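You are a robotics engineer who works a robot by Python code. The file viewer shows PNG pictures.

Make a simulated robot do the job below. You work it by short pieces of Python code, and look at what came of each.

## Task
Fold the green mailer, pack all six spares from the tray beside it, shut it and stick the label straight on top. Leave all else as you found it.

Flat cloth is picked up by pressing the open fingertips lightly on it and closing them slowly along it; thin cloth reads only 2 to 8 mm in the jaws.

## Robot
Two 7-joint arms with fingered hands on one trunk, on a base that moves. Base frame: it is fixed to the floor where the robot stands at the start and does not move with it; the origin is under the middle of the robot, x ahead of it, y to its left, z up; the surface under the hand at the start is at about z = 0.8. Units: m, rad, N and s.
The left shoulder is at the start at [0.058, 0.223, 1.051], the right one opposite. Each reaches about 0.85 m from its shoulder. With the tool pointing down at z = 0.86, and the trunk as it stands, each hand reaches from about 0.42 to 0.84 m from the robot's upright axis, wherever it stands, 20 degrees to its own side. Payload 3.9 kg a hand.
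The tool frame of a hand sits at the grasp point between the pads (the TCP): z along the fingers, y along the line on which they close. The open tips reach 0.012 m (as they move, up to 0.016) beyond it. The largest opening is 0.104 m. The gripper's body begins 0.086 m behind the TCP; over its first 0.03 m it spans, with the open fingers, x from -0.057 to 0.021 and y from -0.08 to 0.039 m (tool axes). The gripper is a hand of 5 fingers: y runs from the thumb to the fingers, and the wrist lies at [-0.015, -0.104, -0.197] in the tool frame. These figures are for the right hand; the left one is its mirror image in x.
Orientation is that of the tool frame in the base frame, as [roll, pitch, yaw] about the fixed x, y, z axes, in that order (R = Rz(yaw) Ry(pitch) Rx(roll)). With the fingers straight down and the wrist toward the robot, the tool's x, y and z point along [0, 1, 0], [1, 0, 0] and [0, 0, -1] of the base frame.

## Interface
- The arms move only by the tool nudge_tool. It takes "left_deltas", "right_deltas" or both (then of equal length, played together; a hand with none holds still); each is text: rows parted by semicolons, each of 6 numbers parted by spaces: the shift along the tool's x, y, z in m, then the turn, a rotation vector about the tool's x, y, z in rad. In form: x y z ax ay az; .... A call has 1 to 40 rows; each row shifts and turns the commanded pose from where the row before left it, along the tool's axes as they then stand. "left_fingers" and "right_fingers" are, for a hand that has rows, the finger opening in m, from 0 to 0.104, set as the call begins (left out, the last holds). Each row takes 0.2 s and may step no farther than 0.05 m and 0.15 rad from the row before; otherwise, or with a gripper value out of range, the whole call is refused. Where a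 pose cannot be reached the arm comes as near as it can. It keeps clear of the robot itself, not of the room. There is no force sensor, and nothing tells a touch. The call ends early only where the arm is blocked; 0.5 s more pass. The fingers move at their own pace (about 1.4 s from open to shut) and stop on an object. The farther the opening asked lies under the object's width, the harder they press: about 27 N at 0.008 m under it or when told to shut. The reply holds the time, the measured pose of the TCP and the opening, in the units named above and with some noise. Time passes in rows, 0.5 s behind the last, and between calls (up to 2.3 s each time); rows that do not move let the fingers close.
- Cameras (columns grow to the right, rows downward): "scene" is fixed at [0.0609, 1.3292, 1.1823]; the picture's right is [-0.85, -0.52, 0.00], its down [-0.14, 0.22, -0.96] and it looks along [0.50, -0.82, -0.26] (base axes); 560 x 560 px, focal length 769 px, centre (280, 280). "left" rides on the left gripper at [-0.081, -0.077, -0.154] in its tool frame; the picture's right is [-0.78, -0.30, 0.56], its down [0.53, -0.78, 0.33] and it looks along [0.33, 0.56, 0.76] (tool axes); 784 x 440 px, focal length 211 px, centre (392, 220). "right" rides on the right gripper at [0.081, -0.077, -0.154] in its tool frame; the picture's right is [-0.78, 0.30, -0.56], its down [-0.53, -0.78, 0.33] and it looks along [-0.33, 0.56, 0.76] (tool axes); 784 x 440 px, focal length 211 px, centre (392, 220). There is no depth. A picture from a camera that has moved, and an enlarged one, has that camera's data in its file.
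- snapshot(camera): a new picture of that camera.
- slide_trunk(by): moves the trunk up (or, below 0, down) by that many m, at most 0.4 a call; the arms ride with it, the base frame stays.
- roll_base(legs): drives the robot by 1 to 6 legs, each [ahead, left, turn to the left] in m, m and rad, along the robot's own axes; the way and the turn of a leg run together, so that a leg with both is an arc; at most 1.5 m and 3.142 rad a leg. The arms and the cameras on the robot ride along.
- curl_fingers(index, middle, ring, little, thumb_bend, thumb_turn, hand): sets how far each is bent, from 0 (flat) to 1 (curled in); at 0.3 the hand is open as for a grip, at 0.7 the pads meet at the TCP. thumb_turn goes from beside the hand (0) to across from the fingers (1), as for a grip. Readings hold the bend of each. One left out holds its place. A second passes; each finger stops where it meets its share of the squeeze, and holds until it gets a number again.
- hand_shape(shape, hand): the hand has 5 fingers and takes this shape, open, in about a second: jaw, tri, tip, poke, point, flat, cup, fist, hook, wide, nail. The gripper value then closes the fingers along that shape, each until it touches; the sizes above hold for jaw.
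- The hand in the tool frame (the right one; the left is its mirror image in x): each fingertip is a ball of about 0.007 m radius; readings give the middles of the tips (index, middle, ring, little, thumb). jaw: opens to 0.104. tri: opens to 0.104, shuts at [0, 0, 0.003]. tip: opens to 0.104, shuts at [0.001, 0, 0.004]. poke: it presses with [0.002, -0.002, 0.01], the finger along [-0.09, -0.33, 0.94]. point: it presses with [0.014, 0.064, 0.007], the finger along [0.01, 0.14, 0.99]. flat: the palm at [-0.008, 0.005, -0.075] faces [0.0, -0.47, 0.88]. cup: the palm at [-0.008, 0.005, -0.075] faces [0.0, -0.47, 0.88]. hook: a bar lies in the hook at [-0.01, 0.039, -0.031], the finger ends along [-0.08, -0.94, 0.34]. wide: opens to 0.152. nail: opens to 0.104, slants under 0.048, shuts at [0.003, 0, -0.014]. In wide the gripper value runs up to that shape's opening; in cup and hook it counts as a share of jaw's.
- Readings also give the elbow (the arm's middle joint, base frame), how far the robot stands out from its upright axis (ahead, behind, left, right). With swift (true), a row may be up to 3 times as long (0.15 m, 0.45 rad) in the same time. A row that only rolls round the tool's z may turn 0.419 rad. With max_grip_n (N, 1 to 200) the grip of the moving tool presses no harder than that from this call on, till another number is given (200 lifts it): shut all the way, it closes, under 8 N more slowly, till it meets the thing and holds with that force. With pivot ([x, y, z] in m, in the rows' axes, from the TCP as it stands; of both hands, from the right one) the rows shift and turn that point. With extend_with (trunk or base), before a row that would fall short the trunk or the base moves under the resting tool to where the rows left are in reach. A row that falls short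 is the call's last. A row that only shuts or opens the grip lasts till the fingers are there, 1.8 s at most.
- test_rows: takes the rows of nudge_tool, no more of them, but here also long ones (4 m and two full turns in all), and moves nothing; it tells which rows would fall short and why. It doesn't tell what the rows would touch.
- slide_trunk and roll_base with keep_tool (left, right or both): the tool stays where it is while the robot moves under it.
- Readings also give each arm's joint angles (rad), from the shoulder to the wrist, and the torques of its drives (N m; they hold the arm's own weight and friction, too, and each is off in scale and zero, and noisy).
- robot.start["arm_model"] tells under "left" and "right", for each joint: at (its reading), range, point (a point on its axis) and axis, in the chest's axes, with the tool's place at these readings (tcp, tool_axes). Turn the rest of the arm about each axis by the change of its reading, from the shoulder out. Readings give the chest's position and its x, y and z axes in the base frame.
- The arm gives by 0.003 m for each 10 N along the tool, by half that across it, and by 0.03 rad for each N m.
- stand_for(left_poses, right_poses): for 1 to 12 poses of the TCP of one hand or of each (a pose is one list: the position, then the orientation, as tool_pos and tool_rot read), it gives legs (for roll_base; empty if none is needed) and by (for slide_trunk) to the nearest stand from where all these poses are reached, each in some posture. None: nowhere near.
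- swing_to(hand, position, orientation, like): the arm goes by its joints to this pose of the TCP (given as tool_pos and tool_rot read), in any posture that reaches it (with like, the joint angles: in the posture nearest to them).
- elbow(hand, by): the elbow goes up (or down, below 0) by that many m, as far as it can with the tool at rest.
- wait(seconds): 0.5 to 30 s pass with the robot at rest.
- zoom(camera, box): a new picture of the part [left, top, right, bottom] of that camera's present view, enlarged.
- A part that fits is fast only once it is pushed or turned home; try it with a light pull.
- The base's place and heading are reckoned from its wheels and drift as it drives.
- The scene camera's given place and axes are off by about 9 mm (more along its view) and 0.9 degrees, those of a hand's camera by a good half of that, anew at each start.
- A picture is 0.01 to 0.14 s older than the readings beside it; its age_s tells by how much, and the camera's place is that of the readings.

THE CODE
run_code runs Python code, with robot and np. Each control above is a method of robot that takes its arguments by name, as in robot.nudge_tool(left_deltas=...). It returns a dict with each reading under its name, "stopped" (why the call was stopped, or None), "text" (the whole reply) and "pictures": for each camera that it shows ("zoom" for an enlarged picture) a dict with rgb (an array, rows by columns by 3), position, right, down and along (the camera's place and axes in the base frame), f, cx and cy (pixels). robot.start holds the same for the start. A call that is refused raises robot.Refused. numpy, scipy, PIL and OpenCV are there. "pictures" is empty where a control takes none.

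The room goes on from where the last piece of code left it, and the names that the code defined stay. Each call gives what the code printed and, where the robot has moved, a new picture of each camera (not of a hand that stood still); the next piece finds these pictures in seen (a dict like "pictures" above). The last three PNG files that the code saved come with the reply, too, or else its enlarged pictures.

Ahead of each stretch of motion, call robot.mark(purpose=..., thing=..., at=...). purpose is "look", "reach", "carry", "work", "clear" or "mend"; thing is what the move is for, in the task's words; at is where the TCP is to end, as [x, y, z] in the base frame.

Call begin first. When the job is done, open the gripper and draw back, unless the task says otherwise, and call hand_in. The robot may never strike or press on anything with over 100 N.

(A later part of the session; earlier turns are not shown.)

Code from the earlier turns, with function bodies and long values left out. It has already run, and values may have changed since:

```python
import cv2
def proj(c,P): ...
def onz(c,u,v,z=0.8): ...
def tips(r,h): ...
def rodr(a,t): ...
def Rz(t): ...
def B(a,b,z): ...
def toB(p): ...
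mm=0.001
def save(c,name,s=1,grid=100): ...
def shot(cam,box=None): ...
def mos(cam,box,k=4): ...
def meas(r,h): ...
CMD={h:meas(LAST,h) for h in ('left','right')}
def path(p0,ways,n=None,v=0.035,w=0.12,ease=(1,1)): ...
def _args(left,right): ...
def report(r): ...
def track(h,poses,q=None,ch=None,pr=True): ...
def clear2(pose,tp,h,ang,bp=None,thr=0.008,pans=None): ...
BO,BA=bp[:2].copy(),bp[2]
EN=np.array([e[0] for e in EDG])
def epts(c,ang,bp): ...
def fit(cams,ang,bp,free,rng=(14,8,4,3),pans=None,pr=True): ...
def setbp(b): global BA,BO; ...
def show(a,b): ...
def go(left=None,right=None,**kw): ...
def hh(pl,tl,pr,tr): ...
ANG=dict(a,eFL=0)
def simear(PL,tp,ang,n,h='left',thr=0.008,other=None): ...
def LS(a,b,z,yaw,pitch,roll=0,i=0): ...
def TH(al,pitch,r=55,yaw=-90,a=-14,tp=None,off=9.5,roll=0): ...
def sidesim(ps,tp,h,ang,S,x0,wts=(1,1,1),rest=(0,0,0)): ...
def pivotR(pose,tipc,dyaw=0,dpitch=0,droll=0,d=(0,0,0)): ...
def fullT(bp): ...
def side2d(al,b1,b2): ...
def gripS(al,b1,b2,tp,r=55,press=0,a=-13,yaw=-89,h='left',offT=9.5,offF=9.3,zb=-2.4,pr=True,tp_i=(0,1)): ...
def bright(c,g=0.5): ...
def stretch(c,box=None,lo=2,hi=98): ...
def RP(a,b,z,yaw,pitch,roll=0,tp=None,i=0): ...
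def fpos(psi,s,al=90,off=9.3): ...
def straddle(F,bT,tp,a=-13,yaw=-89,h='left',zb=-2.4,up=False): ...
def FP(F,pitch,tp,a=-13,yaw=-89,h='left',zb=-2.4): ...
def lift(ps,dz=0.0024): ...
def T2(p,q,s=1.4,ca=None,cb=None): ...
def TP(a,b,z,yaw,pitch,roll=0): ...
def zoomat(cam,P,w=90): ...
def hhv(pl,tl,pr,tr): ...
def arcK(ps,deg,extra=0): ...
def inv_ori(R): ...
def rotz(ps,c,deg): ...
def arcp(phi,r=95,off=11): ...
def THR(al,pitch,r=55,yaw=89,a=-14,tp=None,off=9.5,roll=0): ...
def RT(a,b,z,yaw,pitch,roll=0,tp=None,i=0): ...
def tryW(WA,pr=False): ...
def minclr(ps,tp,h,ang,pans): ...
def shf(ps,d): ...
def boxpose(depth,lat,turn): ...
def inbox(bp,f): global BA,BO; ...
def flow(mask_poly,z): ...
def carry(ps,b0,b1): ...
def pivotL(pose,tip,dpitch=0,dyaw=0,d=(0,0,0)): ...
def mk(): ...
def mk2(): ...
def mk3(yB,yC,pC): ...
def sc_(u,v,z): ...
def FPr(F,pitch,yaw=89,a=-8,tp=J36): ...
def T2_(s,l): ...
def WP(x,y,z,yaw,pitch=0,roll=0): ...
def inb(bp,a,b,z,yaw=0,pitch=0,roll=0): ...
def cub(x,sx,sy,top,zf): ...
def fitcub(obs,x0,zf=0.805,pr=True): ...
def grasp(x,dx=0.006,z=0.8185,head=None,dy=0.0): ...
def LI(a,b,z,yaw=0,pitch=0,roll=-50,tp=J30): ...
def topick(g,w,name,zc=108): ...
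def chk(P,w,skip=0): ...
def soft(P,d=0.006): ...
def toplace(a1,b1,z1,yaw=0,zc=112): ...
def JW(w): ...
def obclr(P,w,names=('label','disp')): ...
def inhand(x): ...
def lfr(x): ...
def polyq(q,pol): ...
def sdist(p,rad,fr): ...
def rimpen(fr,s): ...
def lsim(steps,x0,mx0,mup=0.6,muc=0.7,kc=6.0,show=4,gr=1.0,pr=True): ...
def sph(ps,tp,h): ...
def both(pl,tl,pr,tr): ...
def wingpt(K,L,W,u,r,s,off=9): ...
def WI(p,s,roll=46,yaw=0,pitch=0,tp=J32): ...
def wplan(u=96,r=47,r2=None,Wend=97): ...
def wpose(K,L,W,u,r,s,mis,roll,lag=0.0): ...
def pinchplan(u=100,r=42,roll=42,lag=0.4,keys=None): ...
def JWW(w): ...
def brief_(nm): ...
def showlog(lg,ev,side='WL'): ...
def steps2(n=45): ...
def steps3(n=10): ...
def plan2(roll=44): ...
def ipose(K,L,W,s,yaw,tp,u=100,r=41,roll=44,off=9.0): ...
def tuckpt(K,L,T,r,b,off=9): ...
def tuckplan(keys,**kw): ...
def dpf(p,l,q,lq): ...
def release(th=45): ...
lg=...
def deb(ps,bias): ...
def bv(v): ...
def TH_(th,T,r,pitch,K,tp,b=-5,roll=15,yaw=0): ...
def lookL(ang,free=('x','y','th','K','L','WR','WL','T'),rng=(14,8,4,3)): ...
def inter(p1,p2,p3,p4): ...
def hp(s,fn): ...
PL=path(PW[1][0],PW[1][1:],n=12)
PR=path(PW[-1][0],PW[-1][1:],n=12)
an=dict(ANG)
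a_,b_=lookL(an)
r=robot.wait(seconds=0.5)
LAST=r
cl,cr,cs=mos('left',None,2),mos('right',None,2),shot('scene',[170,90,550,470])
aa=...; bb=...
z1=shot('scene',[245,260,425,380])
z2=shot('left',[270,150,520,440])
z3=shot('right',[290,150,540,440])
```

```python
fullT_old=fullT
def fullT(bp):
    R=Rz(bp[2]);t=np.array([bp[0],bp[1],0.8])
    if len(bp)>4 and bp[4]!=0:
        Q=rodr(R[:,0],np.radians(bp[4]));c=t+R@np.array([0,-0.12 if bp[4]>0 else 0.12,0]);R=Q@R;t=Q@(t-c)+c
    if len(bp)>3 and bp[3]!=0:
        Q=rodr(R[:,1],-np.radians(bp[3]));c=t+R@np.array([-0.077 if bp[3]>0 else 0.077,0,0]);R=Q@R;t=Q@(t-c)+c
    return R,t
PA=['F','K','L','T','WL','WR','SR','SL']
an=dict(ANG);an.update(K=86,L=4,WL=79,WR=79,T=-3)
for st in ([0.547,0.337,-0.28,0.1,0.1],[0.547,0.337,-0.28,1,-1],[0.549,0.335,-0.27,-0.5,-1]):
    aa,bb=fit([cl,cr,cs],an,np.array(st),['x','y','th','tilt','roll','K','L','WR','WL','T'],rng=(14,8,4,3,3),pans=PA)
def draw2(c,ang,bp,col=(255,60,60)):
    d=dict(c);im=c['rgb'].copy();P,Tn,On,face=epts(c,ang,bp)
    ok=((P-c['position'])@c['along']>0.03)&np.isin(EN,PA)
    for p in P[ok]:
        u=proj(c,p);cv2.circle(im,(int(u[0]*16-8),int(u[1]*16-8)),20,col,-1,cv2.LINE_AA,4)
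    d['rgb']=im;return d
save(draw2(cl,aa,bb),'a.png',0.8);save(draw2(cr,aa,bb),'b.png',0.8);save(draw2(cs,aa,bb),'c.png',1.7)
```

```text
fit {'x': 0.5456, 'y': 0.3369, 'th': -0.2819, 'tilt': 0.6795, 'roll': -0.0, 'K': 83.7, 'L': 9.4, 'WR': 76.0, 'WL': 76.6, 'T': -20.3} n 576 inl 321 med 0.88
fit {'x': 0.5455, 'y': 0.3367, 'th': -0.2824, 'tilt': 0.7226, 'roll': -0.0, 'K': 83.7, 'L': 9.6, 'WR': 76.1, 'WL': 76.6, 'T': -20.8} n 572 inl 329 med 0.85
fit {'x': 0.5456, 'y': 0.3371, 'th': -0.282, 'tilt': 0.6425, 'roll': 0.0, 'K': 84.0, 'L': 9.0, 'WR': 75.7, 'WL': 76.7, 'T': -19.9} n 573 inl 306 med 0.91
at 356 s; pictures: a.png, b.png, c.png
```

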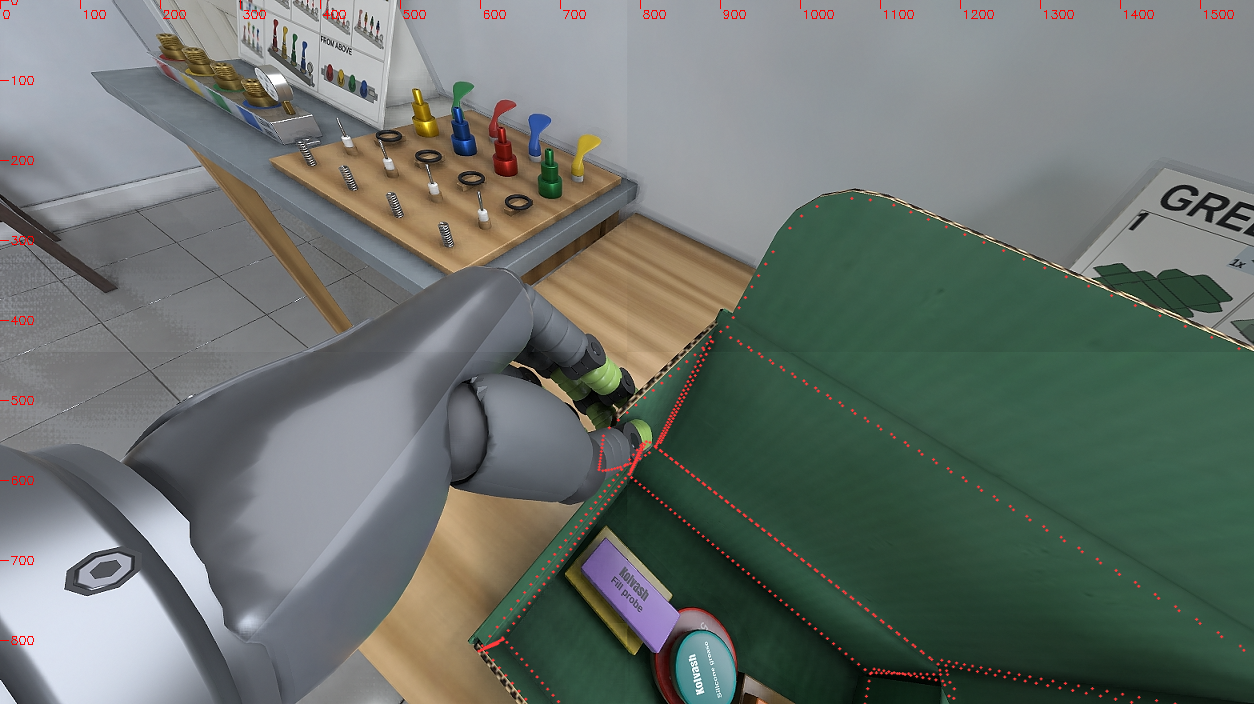

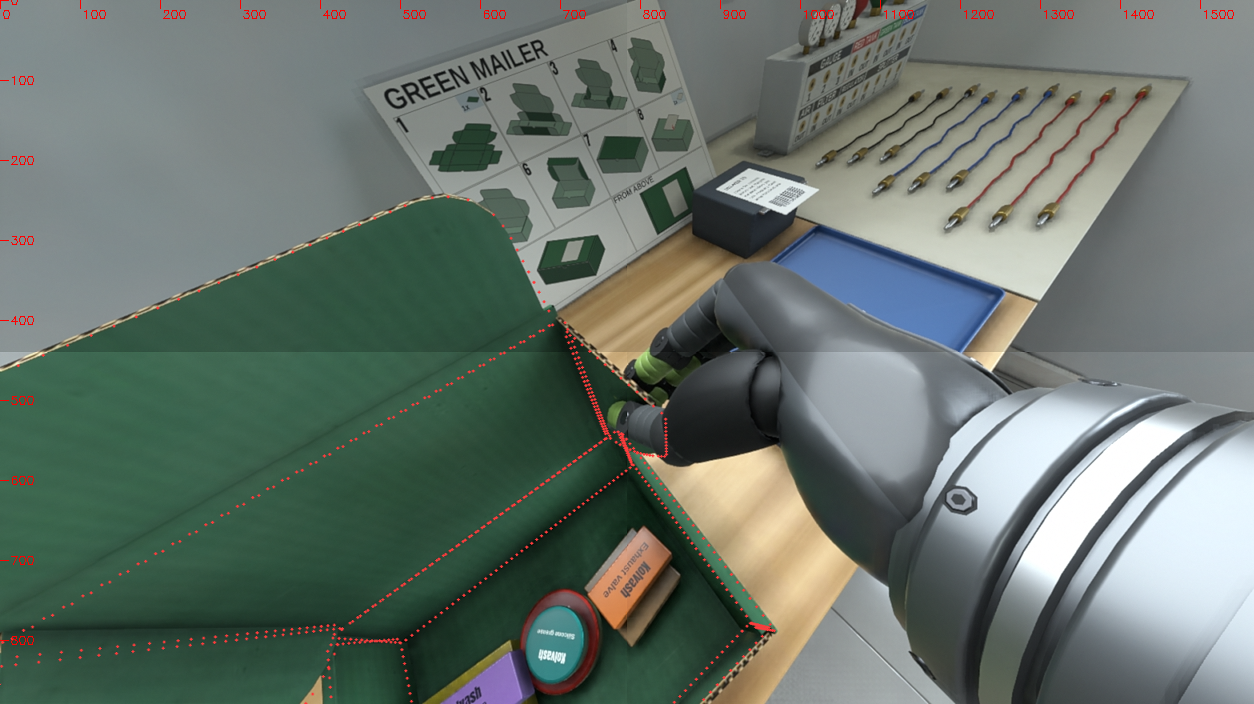

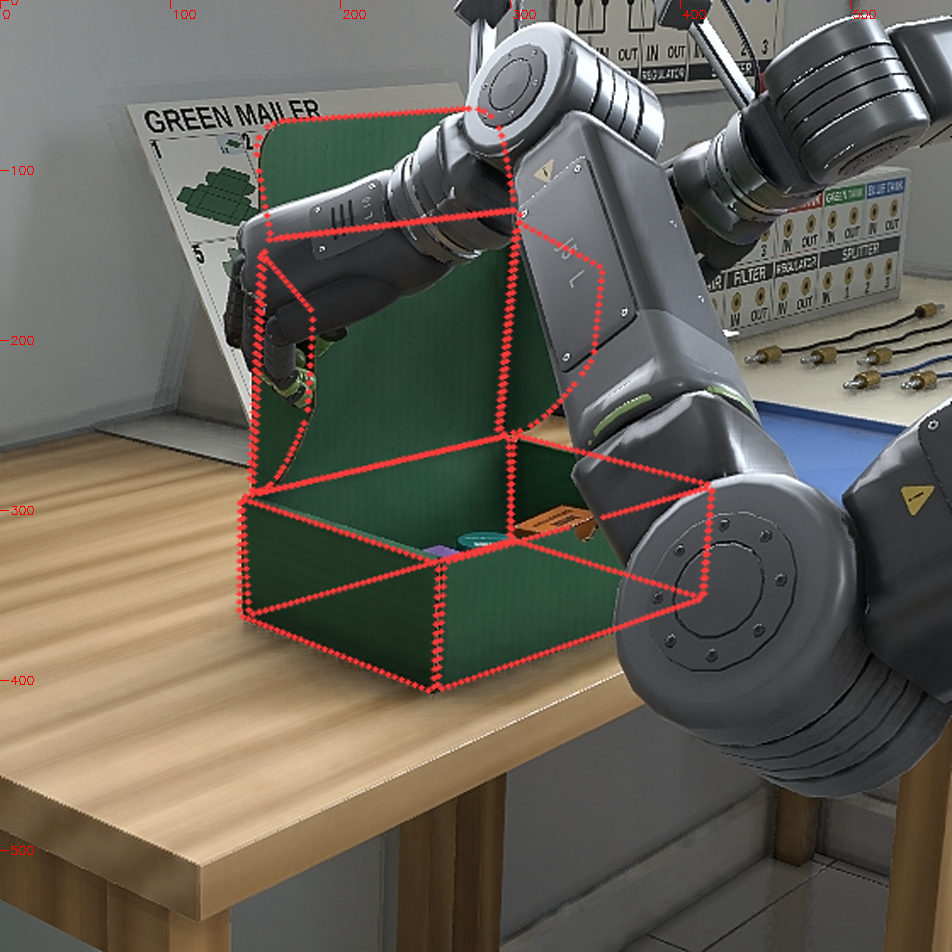

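```python
an=dict(ANG);an.update(K=84.2,L=6,WL=79,WR=79,T=-1)
res={}
for cams,nm in (([cl],'L'),([cr],'R'),([cs],'S'),([cl,cr,cs],'all')):
    print(nm)
    res[nm]=fit(cams,an,np.array([0.5456,0.337,-0.282,0,0]),['x','y','th','L','WR','WL'],rng=(14,8,4,3),pans=PA)
    res[nm+'t']=fit(cams,an,np.array([0.5456,0.337,-0.282,0.3,0]),['x','y','th','tilt','L','WR','WL'],rng=(14,8,4,3),pans=PA)
save(draw2(bright(cl),*res['Lt']),'a.png',0.9);save(draw2(bright(cr),*res['Rt']),'b.png',0.9);save(draw2(cs,*res['St']),'c.png',1.7)
```

```text
L
fit {'x': 0.5465, 'y': 0.3429, 'th': -0.318, 'L': 4.4, 'WR': 82.1, 'WL': 83.3} n 148 inl 100 med 0.53
fit {'x': 0.5465, 'y': 0.3432, 'th': -0.2937, 'tilt': 1.1576, 'L': 5.2, 'WR': 77.8, 'WL': 85.0} n 163 inl 111 med 0.49
R
fit {'x': 0.5465, 'y': 0.3356, 'th': -0.2868, 'L': 4.9, 'WR': 81.5, 'WL': 78.6} n 158 inl 115 med 0.36
fit {'x': 0.5459, 'y': 0.3359, 'th': -0.2856, 'tilt': 0.7273, 'L': 5.3, 'WR': 80.7, 'WL': 75.5} n 153 inl 116 med 0.27
S
fit {'x': 0.5436, 'y': 0.3367, 'th': -0.2975, 'L': 5.8, 'WR': 30.0, 'WL': 80.3} n 302 inl 181 med 0.6
fit {'x': 0.5436, 'y': 0.3371, 'th': -0.297, 'tilt': 0.1218, 'L': 5.9, 'WR': 31.6, 'WL': 80.4} n 304 inl 185 med 0.58
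all
fit {'x': 0.5452, 'y': 0.3351, 'th': -0.2925, 'L': 4.6, 'WR': 82.3, 'WL': 82.7} n 572 inl 293 med 0.96
fit {'x': 0.5453, 'y': 0.3359, 'th': -0.2842, 'tilt': 0.6279, 'L': 5.0, 'WR': 80.8, 'WL': 76.6} n 581 inl 321 med 0.86
at 356 s; pictures: a.png, b.png, c.png
```

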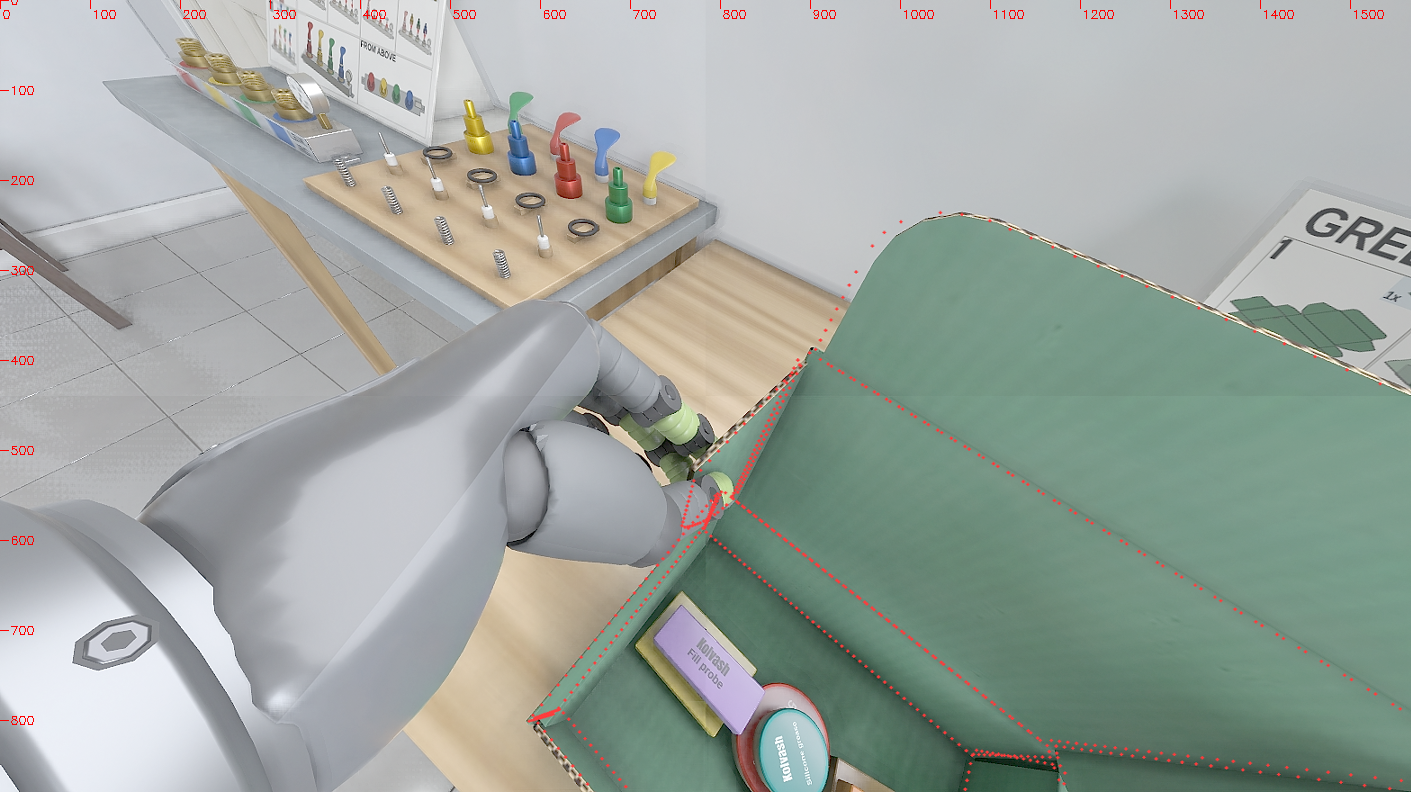

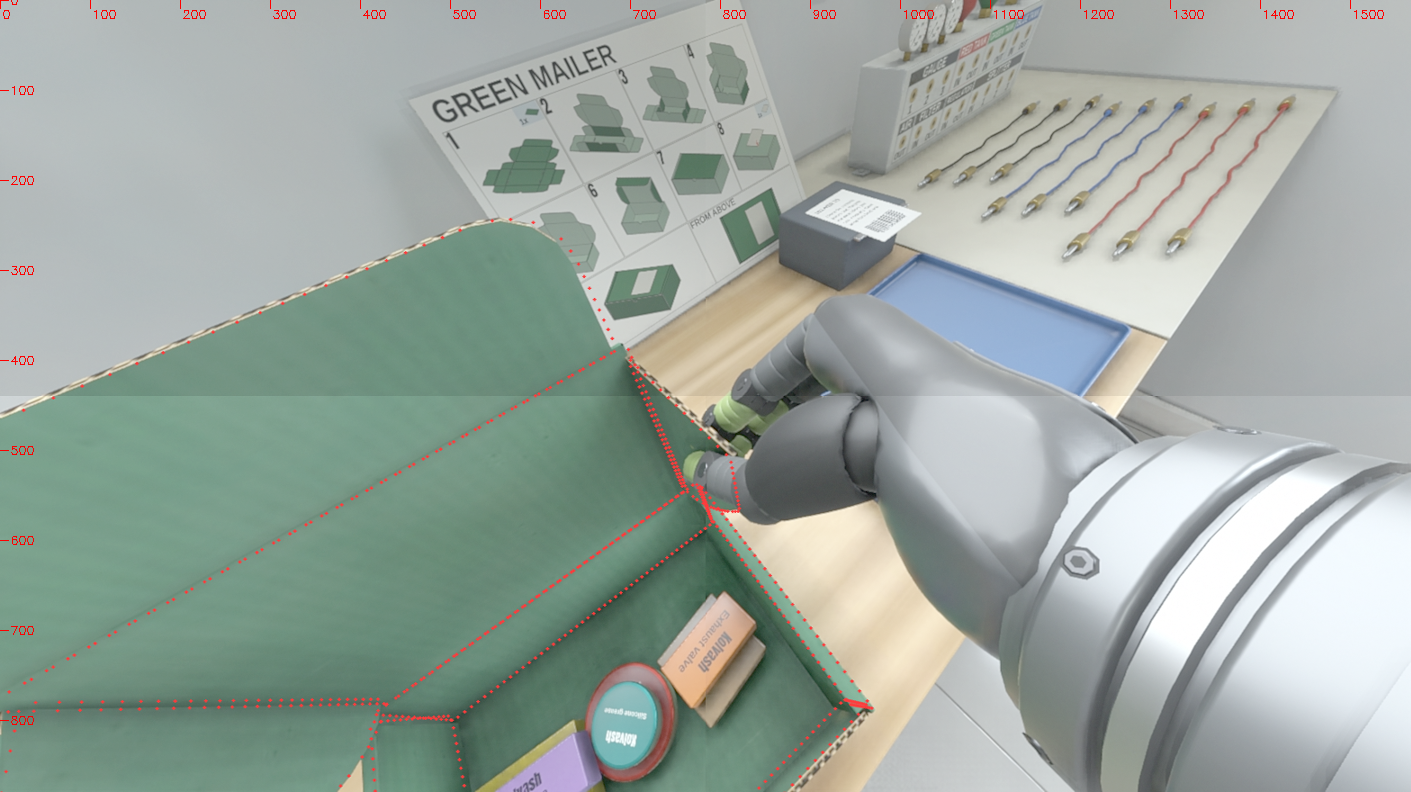

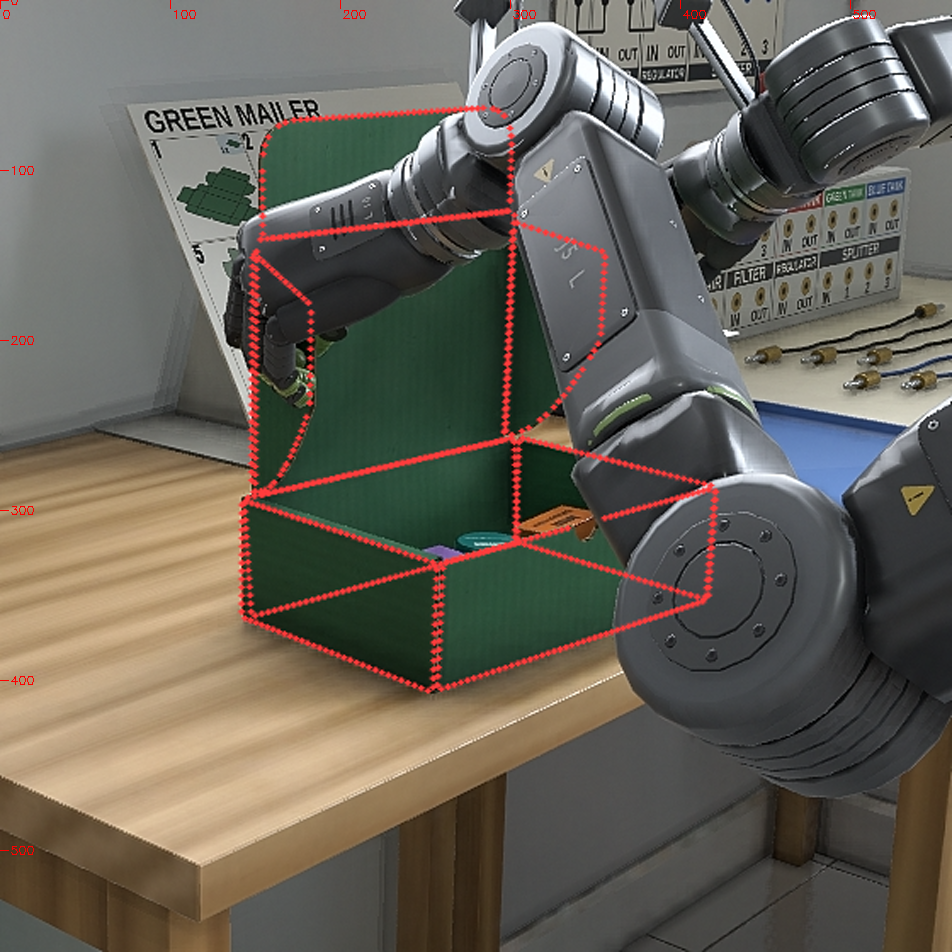

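```python
setbp([0.5458,0.3372,-0.287])
zl=shot('left',[425,175,485,215]);zr=shot('right',[315,170,375,210])
zl2=shot('left',[270,380,330,420]);zr2=shot('right',[450,375,510,415])
def two(a,b,name):
    from PIL import Image
    save(bright(a),'t1.png',1);save(bright(b),'t2.png',1)
    A,Bq=np.array(Image.open('t1.png')),np.array(Image.open('t2.png'))
    import os;os.remove('t1.png');os.remove('t2.png')
    Image.fromarray(np.vstack([A,Bq])).save(name)
two(zl,zl2,'a.png');two(zr,zr2,'b.png');print(zl['rgb'].shape,zr['rgb'].shape)
```

```text
(440, 784, 3) (440, 784, 3)
at 356 s; pictures: a.png, b.png
```

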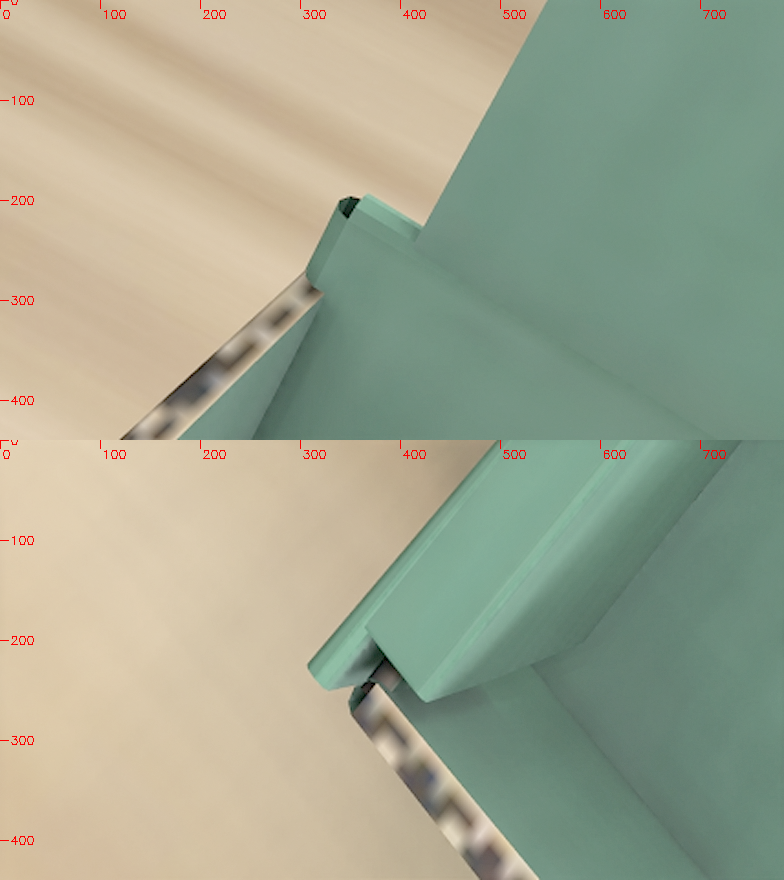

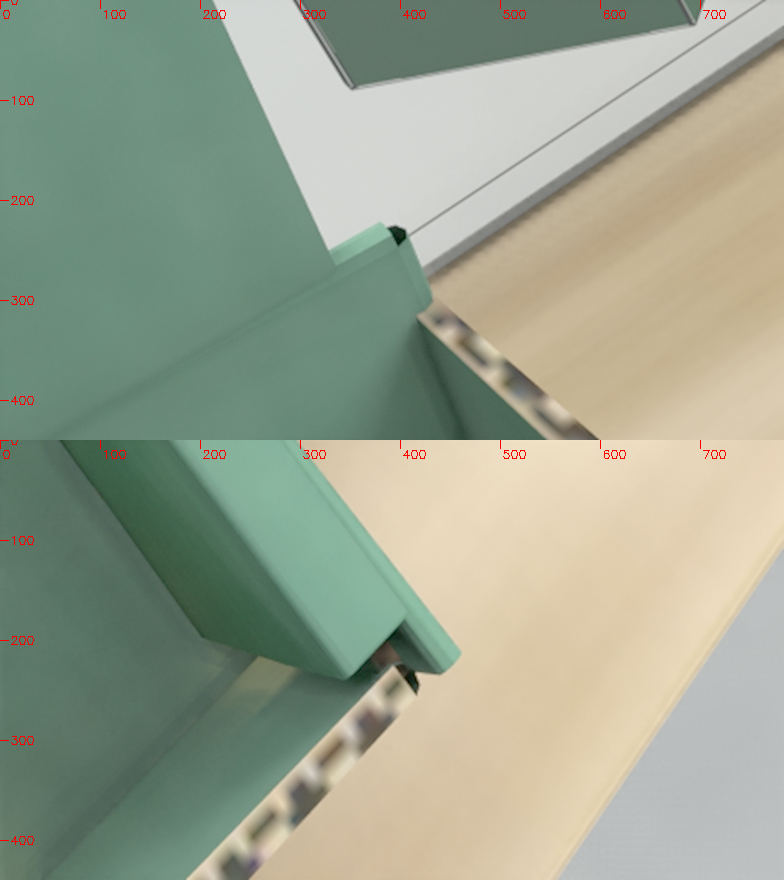

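```python
for z in (220,222,224):
    print(z,np.round(toB(onz(zl,(350,208),0.8+z*mm))*1000,1),np.round(toB(onz(zr,(396,235),0.8+z*mm))*1000,1))
for z in (72,74):
    print(z,'inner',np.round(toB(onz(zl2,(427,261),0.8+z*mm))*1000,1),np.round(toB(onz(zr2,(348,238),0.8+z*mm))*1000,1),'outer',np.round(toB(onz(zl2,(320,238),0.8+z*mm))*1000,1),np.round(toB(onz(zr2,(448,222),0.8+z*mm))*1000,1))
for h in ('left','right'): print(h,np.round(toB(tips(LAST,h))*1000,1).tolist())
print(np.round(toB(zl['position'])*1000),np.round(toB(zr['position'])*1000))
```

```text
Traceback (most recent call last):
  File "code293", line 2, in <module>
    print(z,np.round(toB(onz(zl,(350,208),0.8+z*mm))*1000,1),np.round(toB(onz(zr,(396,235),0.8+z*mm))*1000,1))
                         ~~~^^^^^^^^^^^^^^^^^^^^^^^
  File "code4", line 14, in onz
    d=ray(c,u,v); t=(z-c['position'][2])/d[2]; return c['position']+t*d
  File "code4", line 11, in ray
    d=c['along']+c['right']*(u-c['cx'])/c['f']+c['down']*(v-c['cy'])/c['f']
                             ~^~~~~~~~
TypeError: unsupported operand type(s) for -: 'tuple' and 'float'
at 356 s; pictures: none, as the robot has not moved
```

```python
pz=lambda c,uv,z: np.round(toB(onz(c,uv[0],uv[1],0.8+z*mm))*1000,1)
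for z in (220,222,224):
    print(z,pz(zl,(350,208),z),pz(zr,(396,235),z))
for z in (72,74):
    print(z,'inner',pz(zl2,(427,261),z),pz(zr2,(348,238),z),'outer',pz(zl2,(320,238),z),pz(zr2,(448,222),z))
for h in ('left','right'): print(h,np.round(toB(tips(LAST,h))*1000,1).tolist())
print(np.round(toB(zl['position'])*1000),np.round(toB(zr['position'])*1000))
```

```text
220 [ 86.3 110.6 220. ] [  86.1 -107.3  220. ]
222 [ 83.9 110.2 222. ] [  83.8 -106.8  222. ]
224 [ 81.5 109.8 224. ] [  81.4 -106.3  224. ]
72 inner [-76.1 115.   72. ] [ -75.5 -109.8   72. ] outer [-80.2 122.7  72. ] [ -79.4 -117.2   72. ]
74 inner [-75.8 114.8  74. ] [ -75.3 -109.6   74. ] outer [-79.9 122.4  74. ] [ -79.2 -116.9   74. ]
left [[43.3, 117.6, 172.0], [30.3, 122.4, 161.1], [16.6, 128.2, 153.4], [3.3, 142.3, 150.1], [31.0, 107.8, 170.2]]
right [[51.1, -118.1, 171.7], [38.4, -124.0, 161.4], [26.5, -131.9, 152.0], [9.9, -144.1, 150.1], [38.2, -109.8, 170.5]]
[-42.  89. 326.] [-46. -80. 333.]
at 356 s; pictures: none, as the robot has not moved
```

```python
bpc=np.array([0.5462,0.3385,-0.291]);setbp(bpc)
def frame_from(db,bp=[0.5458,0.3372,-0.287],da=0,dth=0):
    o=np.array(bp,float);o[:2]+=Rz(bp[2])[:2,:2]@np.array([da,db])*mm;o[2]+=dth;return o
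BH={1:frame_from(2.6,dth=-0.002),-1:frame_from(1.3,dth=-0.010)}
keys3=[(84.2,5.2,82,53,0.0,7.5),(84.2,6,83,50,0.015,8.3),(84.2,7.5,85,44,0.03,9),(84.5,11,91,22,0.03,9),(85,15,96,0,0.03,9),(86,31,96,-3,0.03,9),(87,46,96,-3,0.03,9)]
S3,PS3=steps3(8)
for mup in (0.5,0.9):
    lg=lsim(S3,np.array([84.2,5.2,82,82,0.]),np.array([90,5.2,82,82,0.]),mup=mup,pr=False)
    showlog(lg,4)
```

```text
Traceback (most recent call last):
  File "code295", line 9, in <module>
    showlog(lg,4)
    ~~~~~~~^^^^^^
  File "code272", line 12, in showlog
    for i in list(range(0,len(lg),ev))+[len(lg)-1]: x=lg[i][0];print(i,np.round(x),'th %.0f'%(180-x[0]-x[1]),[q for q in brief_(lg[i][1]) if side is None or not q.startswith('WR')])
                                                                                                  ~^^^
IndexError: invalid index to scalar variable.
at 356 s; pictures: none, as the robot has not moved
```

```python
print(type(lg),len(lg),[type(q) for q in lg],[len(q) for q in lg])
for mup in (0.5,0.9):
    o=lsim(S3,np.array([84.2,5.2,82,82,0.]),np.array([90,5.2,82,82,0.]),mup=mup,pr=False)
    lg=[q for q in o if isinstance(q,list)][0]
    showlog(lg,4)
```

```text
<class 'tuple'> 3 [<class 'numpy.ndarray'>, <class 'numpy.ndarray'>, <class 'list'>] [5, 5, 48]
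0 [84.  5. 78. 78. -0.] th 91 ['WL/lindex3(100,42)28.5', 'WL/lthumb3(96,53)20.3']
4 [84.  6. 83. 83. -0.] th 90 ['WL/lindex3(100,41)4.7', 'WL/lthumb3(97,58)1.6']
8 [84.  6. 84. 84. -0.] th 90 ['WL/lindex3(100,41)2.4']
12 [84.  7. 84. 84. -0.] th 89 ['WL/lindex3(100,41)2.4']
16 [84.  8. 86. 86.  0.] th 88 ['WL/lindex3(100,41)2.5']
20 [84. 10. 89. 89.  0.] th 85 ['WL/lindex3(100,40)2.6']
24 [84. 13. 91. 91.  0.] th 83 ['WL/lindex3(101,40)2.7']
28 [84. 15. 94. 94.  0.] th 81 ['WL/lindex3(101,40)2.8']
32 [85. 19. 96. 96.  0.] th 77 ['WL/lindex3(101,40)2.7']
36 [85. 27. 96. 96.  0.] th 68 ['WL/lindex3(101,40)2.5']
40 [85. 35. 96. 96.  0.] th 60 ['WL/lindex3(101,40)2.5']
44 [86. 43. 96. 96.  0.] th 52 ['WL/lindex3(102,40)2.5']
47 [86. 48. 96. 96.  0.] th 46 ['WL/lindex3(102,40)2.5']
0 [84.  5. 79. 79. -0.] th 91 ['WL/lindex3(100,42)28.3', 'WL/lthumb3(96,53)20.3']
4 [84.  6. 83. 83. -0.] th 90 ['WL/lindex3(100,41)4.7', 'WL/lthumb3(96,58)1.6']
8 [84.  6. 84. 84. -0.] th 90 ['WL/lindex3(100,41)2.4']
12 [84.  7. 84. 84.  0.] th 89 ['WL/lindex3(100,41)2.4']
16 [84.  8. 86. 86.  0.] th 88 ['WL/lindex3(100,41)2.5']
20 [85. 10. 89. 89.  0.] th 86 ['WL/lindex3(100,40)2.6']
24 [85. 12. 91. 91.  0.] th 83 ['WL/lindex3(100,40)2.7']
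28 [85. 14. 94. 94.  0.] th 81 ['WL/lindex3(100,40)2.8']
32 [85. 18. 96. 96.  0.] th 77 ['WL/lindex3(100,39)2.7']
36 [86. 26. 96. 96.  0.] th 68 ['WL/lindex3(101,39)2.6']
40 [86. 34. 96. 96.  0.] th 60 ['WL/lindex3(101,39)2.6']
44 [86. 42. 96. 96.  0.] th 52 ['WL/lindex3(101,39)2.5']
47 [87. 47. 96. 96.  0.] th 46 ['WL/lindex3(101,39)2.5']
at 356 s; pictures: none, as the robot has not moved
```

```python
def curbias(h):
    return (meas(LAST,h)[0]-CMD[h][0])@Rz(BA)*1000
HN={1:'left',-1:'right'}
B0={s:curbias(HN[s]) for s in (1,-1)};B1={1:np.array([1.4,-1.5,1.8]),-1:np.array([-1.0,-4.0,1.3])}
print(B0)
def keyposes(s,keys,bias,rs):
    setbp(BH[s]);o=[deb(ipose(K,L,W,s,y,JWW(w),r=r_,off=off),bi) for (K,L,W,y,w,off),bi,r_ in zip(keys,bias,rs)];setbp(bpc);return o
Q={}
for s in (1,-1):
    r0=39.5 if s>0 else 34
    ks=keys3[1:5];ts=[0.1,0.25,0.65,1]
    kp=keyposes(s,ks,[B0[s]+(B1[s]-B0[s])*t for t in ts],[r0+(39-r0)*t for t in ts])
    Q[s]=kp[:2]+path(kp[1],kp[2:],n=8,ease=(0,1))
    print(s,'now',np.round(toB(CMD[HN[s]][0])*1000,1),[np.round(toB(q[0])*1000,1).tolist() for q in kp])
    for (K,L,W,y,w,off),q in zip(ks,kp):
        an=dict(ANG);an.update(K=K,L=L,WL=W,WR=W)
        print('   ',clear2(q,JWW(w),HN[s],an,bp=bpc))
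r=robot.test_rows(**_args(Q[1],Q[-1]));print(r['text'][:200])
track('left',Q[1]);track('right',Q[-1])
print([hh(a,JWW(0.03),b,JWW(0.03)) for a,b in zip(Q[1],Q[-1])])
```

```text
{1: array([1.1621, 1.4256, 3.5599]), -1: array([-0.2328, -7.3298,  2.9599])}
1 now [ 32.  115.  167.7] [[29.0, 113.7, 166.9], [20.3, 109.9, 166.0], [10.1, 115.3, 163.7], [2.7, 121.5, 160.2]]
    ['WL:index3- -1.0']
    ['WL:index3- 0.2']
    ['WL:index3- 1.5']
    ['WL:index3- 2.7']
-1 now [  41.4 -112.4  168.2] [[35.0, -106.2, 167.5], [25.6, -102.6, 166.7], [13.7, -108.6, 164.4], [4.6, -114.8, 160.7]]
    ['WR:index3- -7.6']
    ['WR:index3- -6.5']
    ['WR:index3- -5.2']
    ['WR:index3- -4.1']
every row is in reach
left fingertips at the last pose, as now bent (base frame): [[0.588, 0.443, 0.963], [0.588, 0.457, 0.953], [0.588, 0.472, 0.945], [0.597, 0.489, 0.941], [0.573, 0.452, 0.962]]
ri
left ik err 0.0000 margin 0.64 q [ 1.03  0.47 -0.66  1.32  1.33 -1.09  0.48] elbow [0.27 0.76 1.  ] wrist [0.53 0.63 1.09]
right ik err 0.0000 margin 0.38 q [ 1.19  0.97 -1.18  1.87  0.95 -0.77  1.5 ] elbow [ 0.15 -0.08  1.07] wrist [0.37 0.12 1.09]
['camera-camera 102', 'camera-camera 115', 'camera-camera 139', 'camera-camera 164', 'thumb3-thumb3 183', 'thumb3-thumb3 191', 'thumb3-thumb3 199', 'thumb3-thumb3 207', 'index3-index3 208', 'index3-index3 207']
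at 356 s; pictures: scene
```

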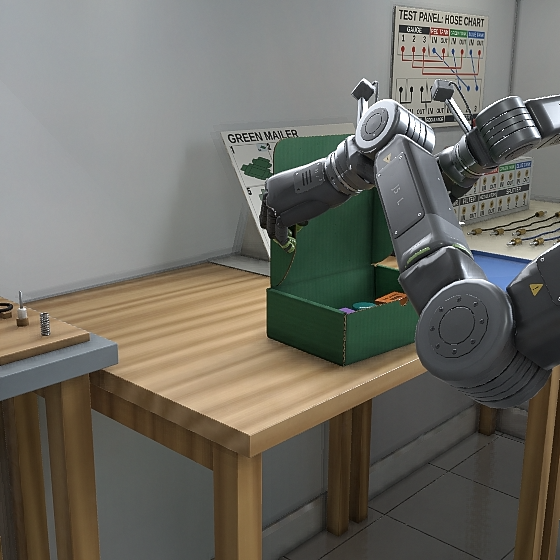

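```python
RS={1:39.5,-1:35}
for s in (1,-1):
    ks=keys3[1:5];ts=[0.1,0.25,0.65,1]
    if s<0: ks=[(84.2,6,81,50,0.015,8.3),(84.2,7.5,84,44,0.03,9)]+ks[2:]
    kp=keyposes(s,ks,[B0[s]+(B1[s]-B0[s])*t for t in ts],[RS[s]]*4)
    Q[s]=kp[:2]+path(kp[1],kp[2:],n=8,ease=(0,1))
robot.mark(purpose='work',thing='side wings of the green mailer lid',at=[float(x) for x in Q[-1][-1][0]])
r=go(Q[1],Q[-1],left_fingers=0.03,right_fingers=0.03,max_grip_n=200)
an=dict(ANG);an.update(K=84.5,L=15,WL=94,WR=94,T=-1)
a_,b_=lookL(an,free=('x','y','th','L','WR','WL'))
```

```text
t 358.9 stopped None
left B [  3.7 120.  162.6] err mm [ 1.6 -1.4  2.5] rot [ 0.002 -0.002 -0.002] w 0.0273 q [ 0.99  0.41 -0.54  1.33  1.23 -1.17  0.47] el [0.27 0.74 0.98]
   bend [0.6, 0.59, 0.58, 0.59, 0.59, 1.0] tipsB [[23.7, 113.2, 163.4], [25.7, 125.2, 150.9], [26.1, 139.8, 143.5], [27.4, 158.6, 141.5], [-19.4, 118.7, 160.1]]
right B [   5.1 -116.8  162.2] err mm [-3.4 -1.6  0.8] rot [-0.001  0.001 -0.003] w 0.0289 q [ 1.7   1.   -1.84  1.88  0.92 -0.52  1.78] el [ 0.15 -0.08  1.16]
   bend [0.61, 0.59, 0.59, 0.59, 0.58, 1.0] tipsB [[25.0, -109.5, 163.0], [27.5, -122.2, 151.7], [27.0, -136.2, 142.1], [29.0, -154.8, 142.2], [-18.0, -114.4, 159.9]]
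EXTRA ["left joints allow a turn about the tool's z of: [1.222, -1.92]", "right joints allow a turn about the tool's z of: [2.793, -6.283]"]
fit {'x': 0.5455, 'y': 0.3392, 'th': -0.2842, 'L': 6.2, 'WR': 96.9, 'WL': 91.2} n 782 inl 469 med 0.7
centre depth 123.4 lateral -347.3 turn vs table -4.4
at 359 s; pictures: scene, right, left, a.png, b.png, c.png
```

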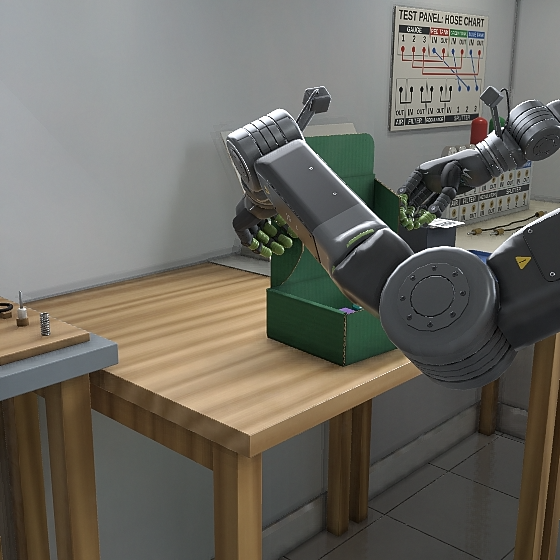

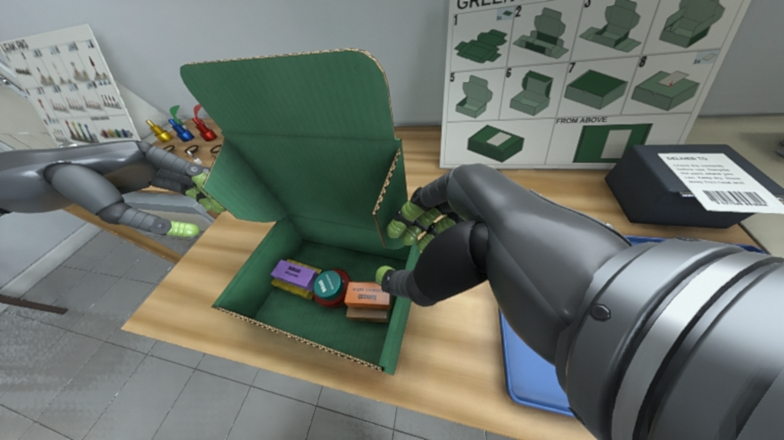

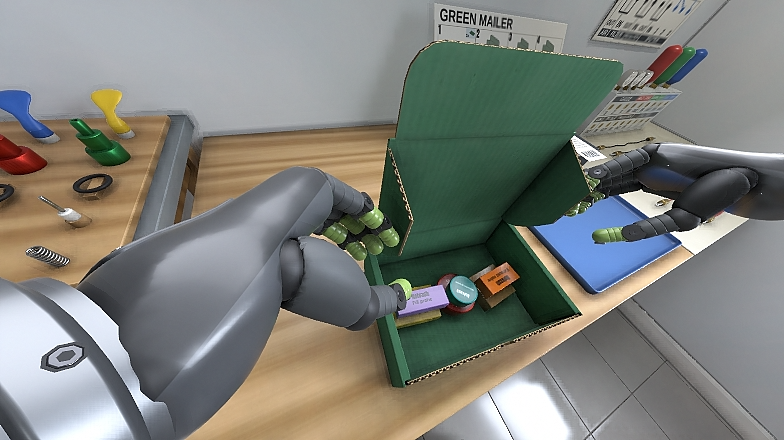

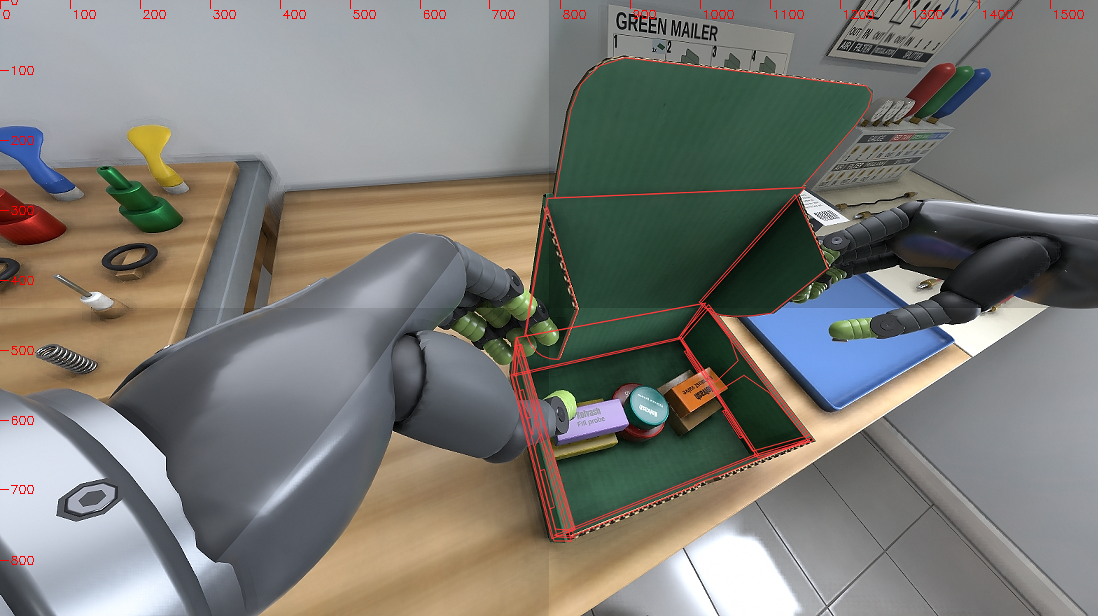

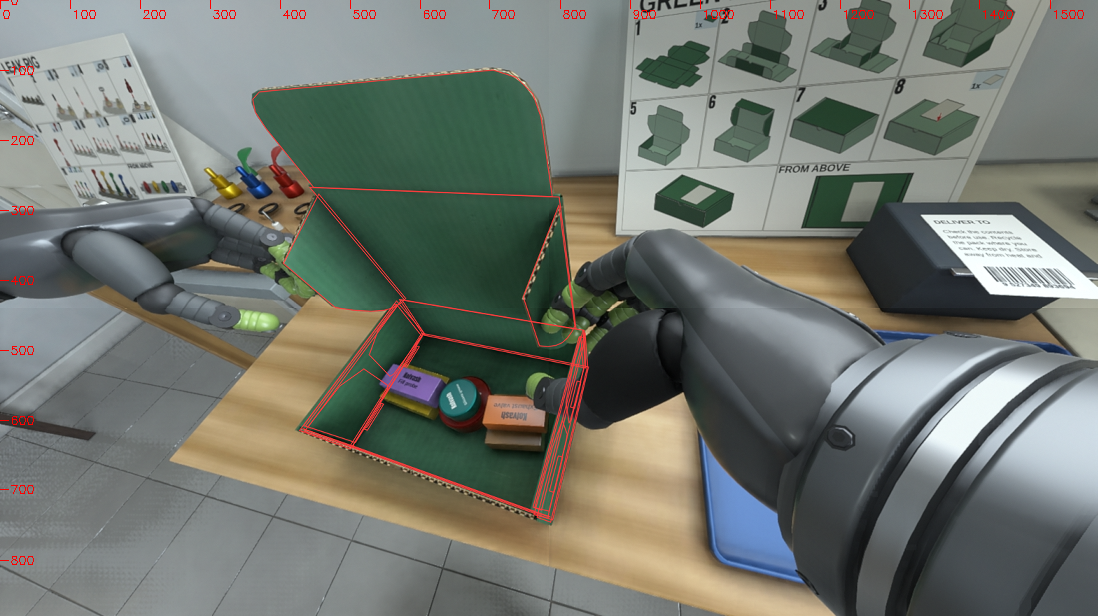

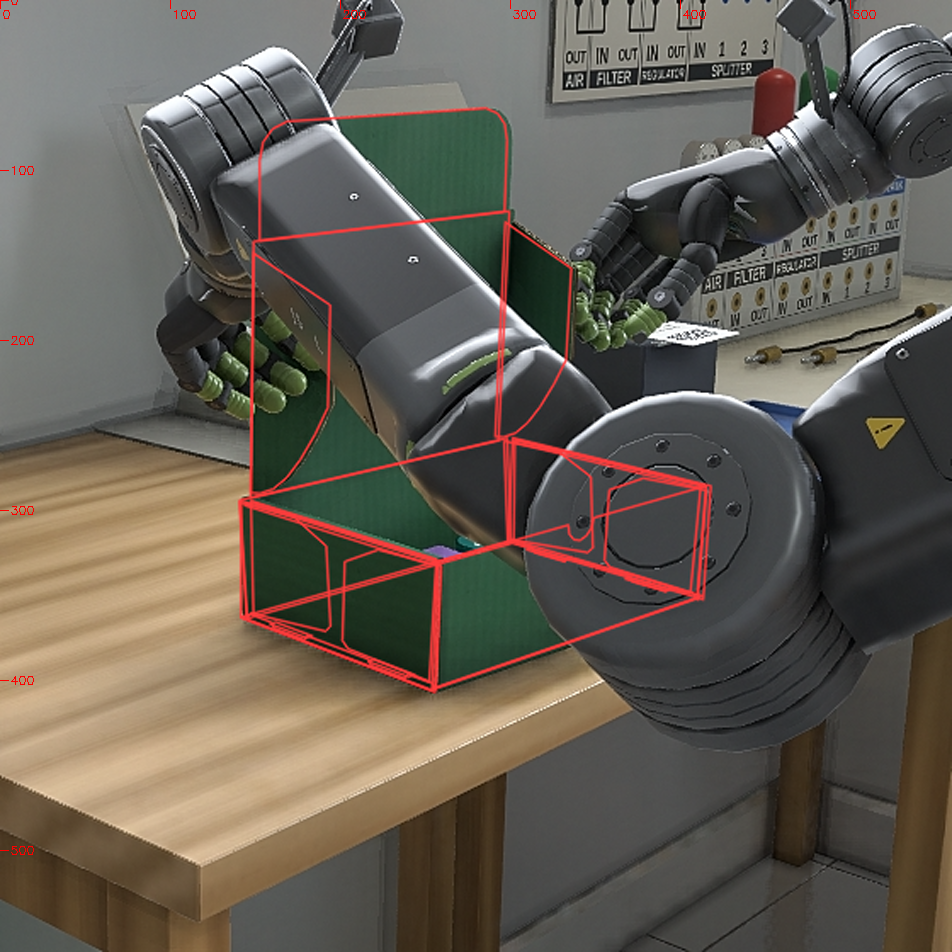

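```python
bpc=np.array(b_[:3]);setbp(bpc);ANG.update({k:float(a_[k]) for k in ('K','L','WL','WR','T')})
z1=zoomat('left',B(0.07,-0.108,0.08),60);z2=zoomat('right',B(0.07,0.108,0.08),60)
two(z1,z2,'a.png')
z3=zoomat('left',B(0.07,0.108,0.08),70);z4=zoomat('right',B(0.07,-0.108,0.08),70)
two(z3,z4,'b.png')
z5=zoomat('scene',B(0.06,0.11,0.09),60);save(bright(z5),'c.png',1.4)
```

```text
at 359 s; pictures: a.png, b.png, c.png
```

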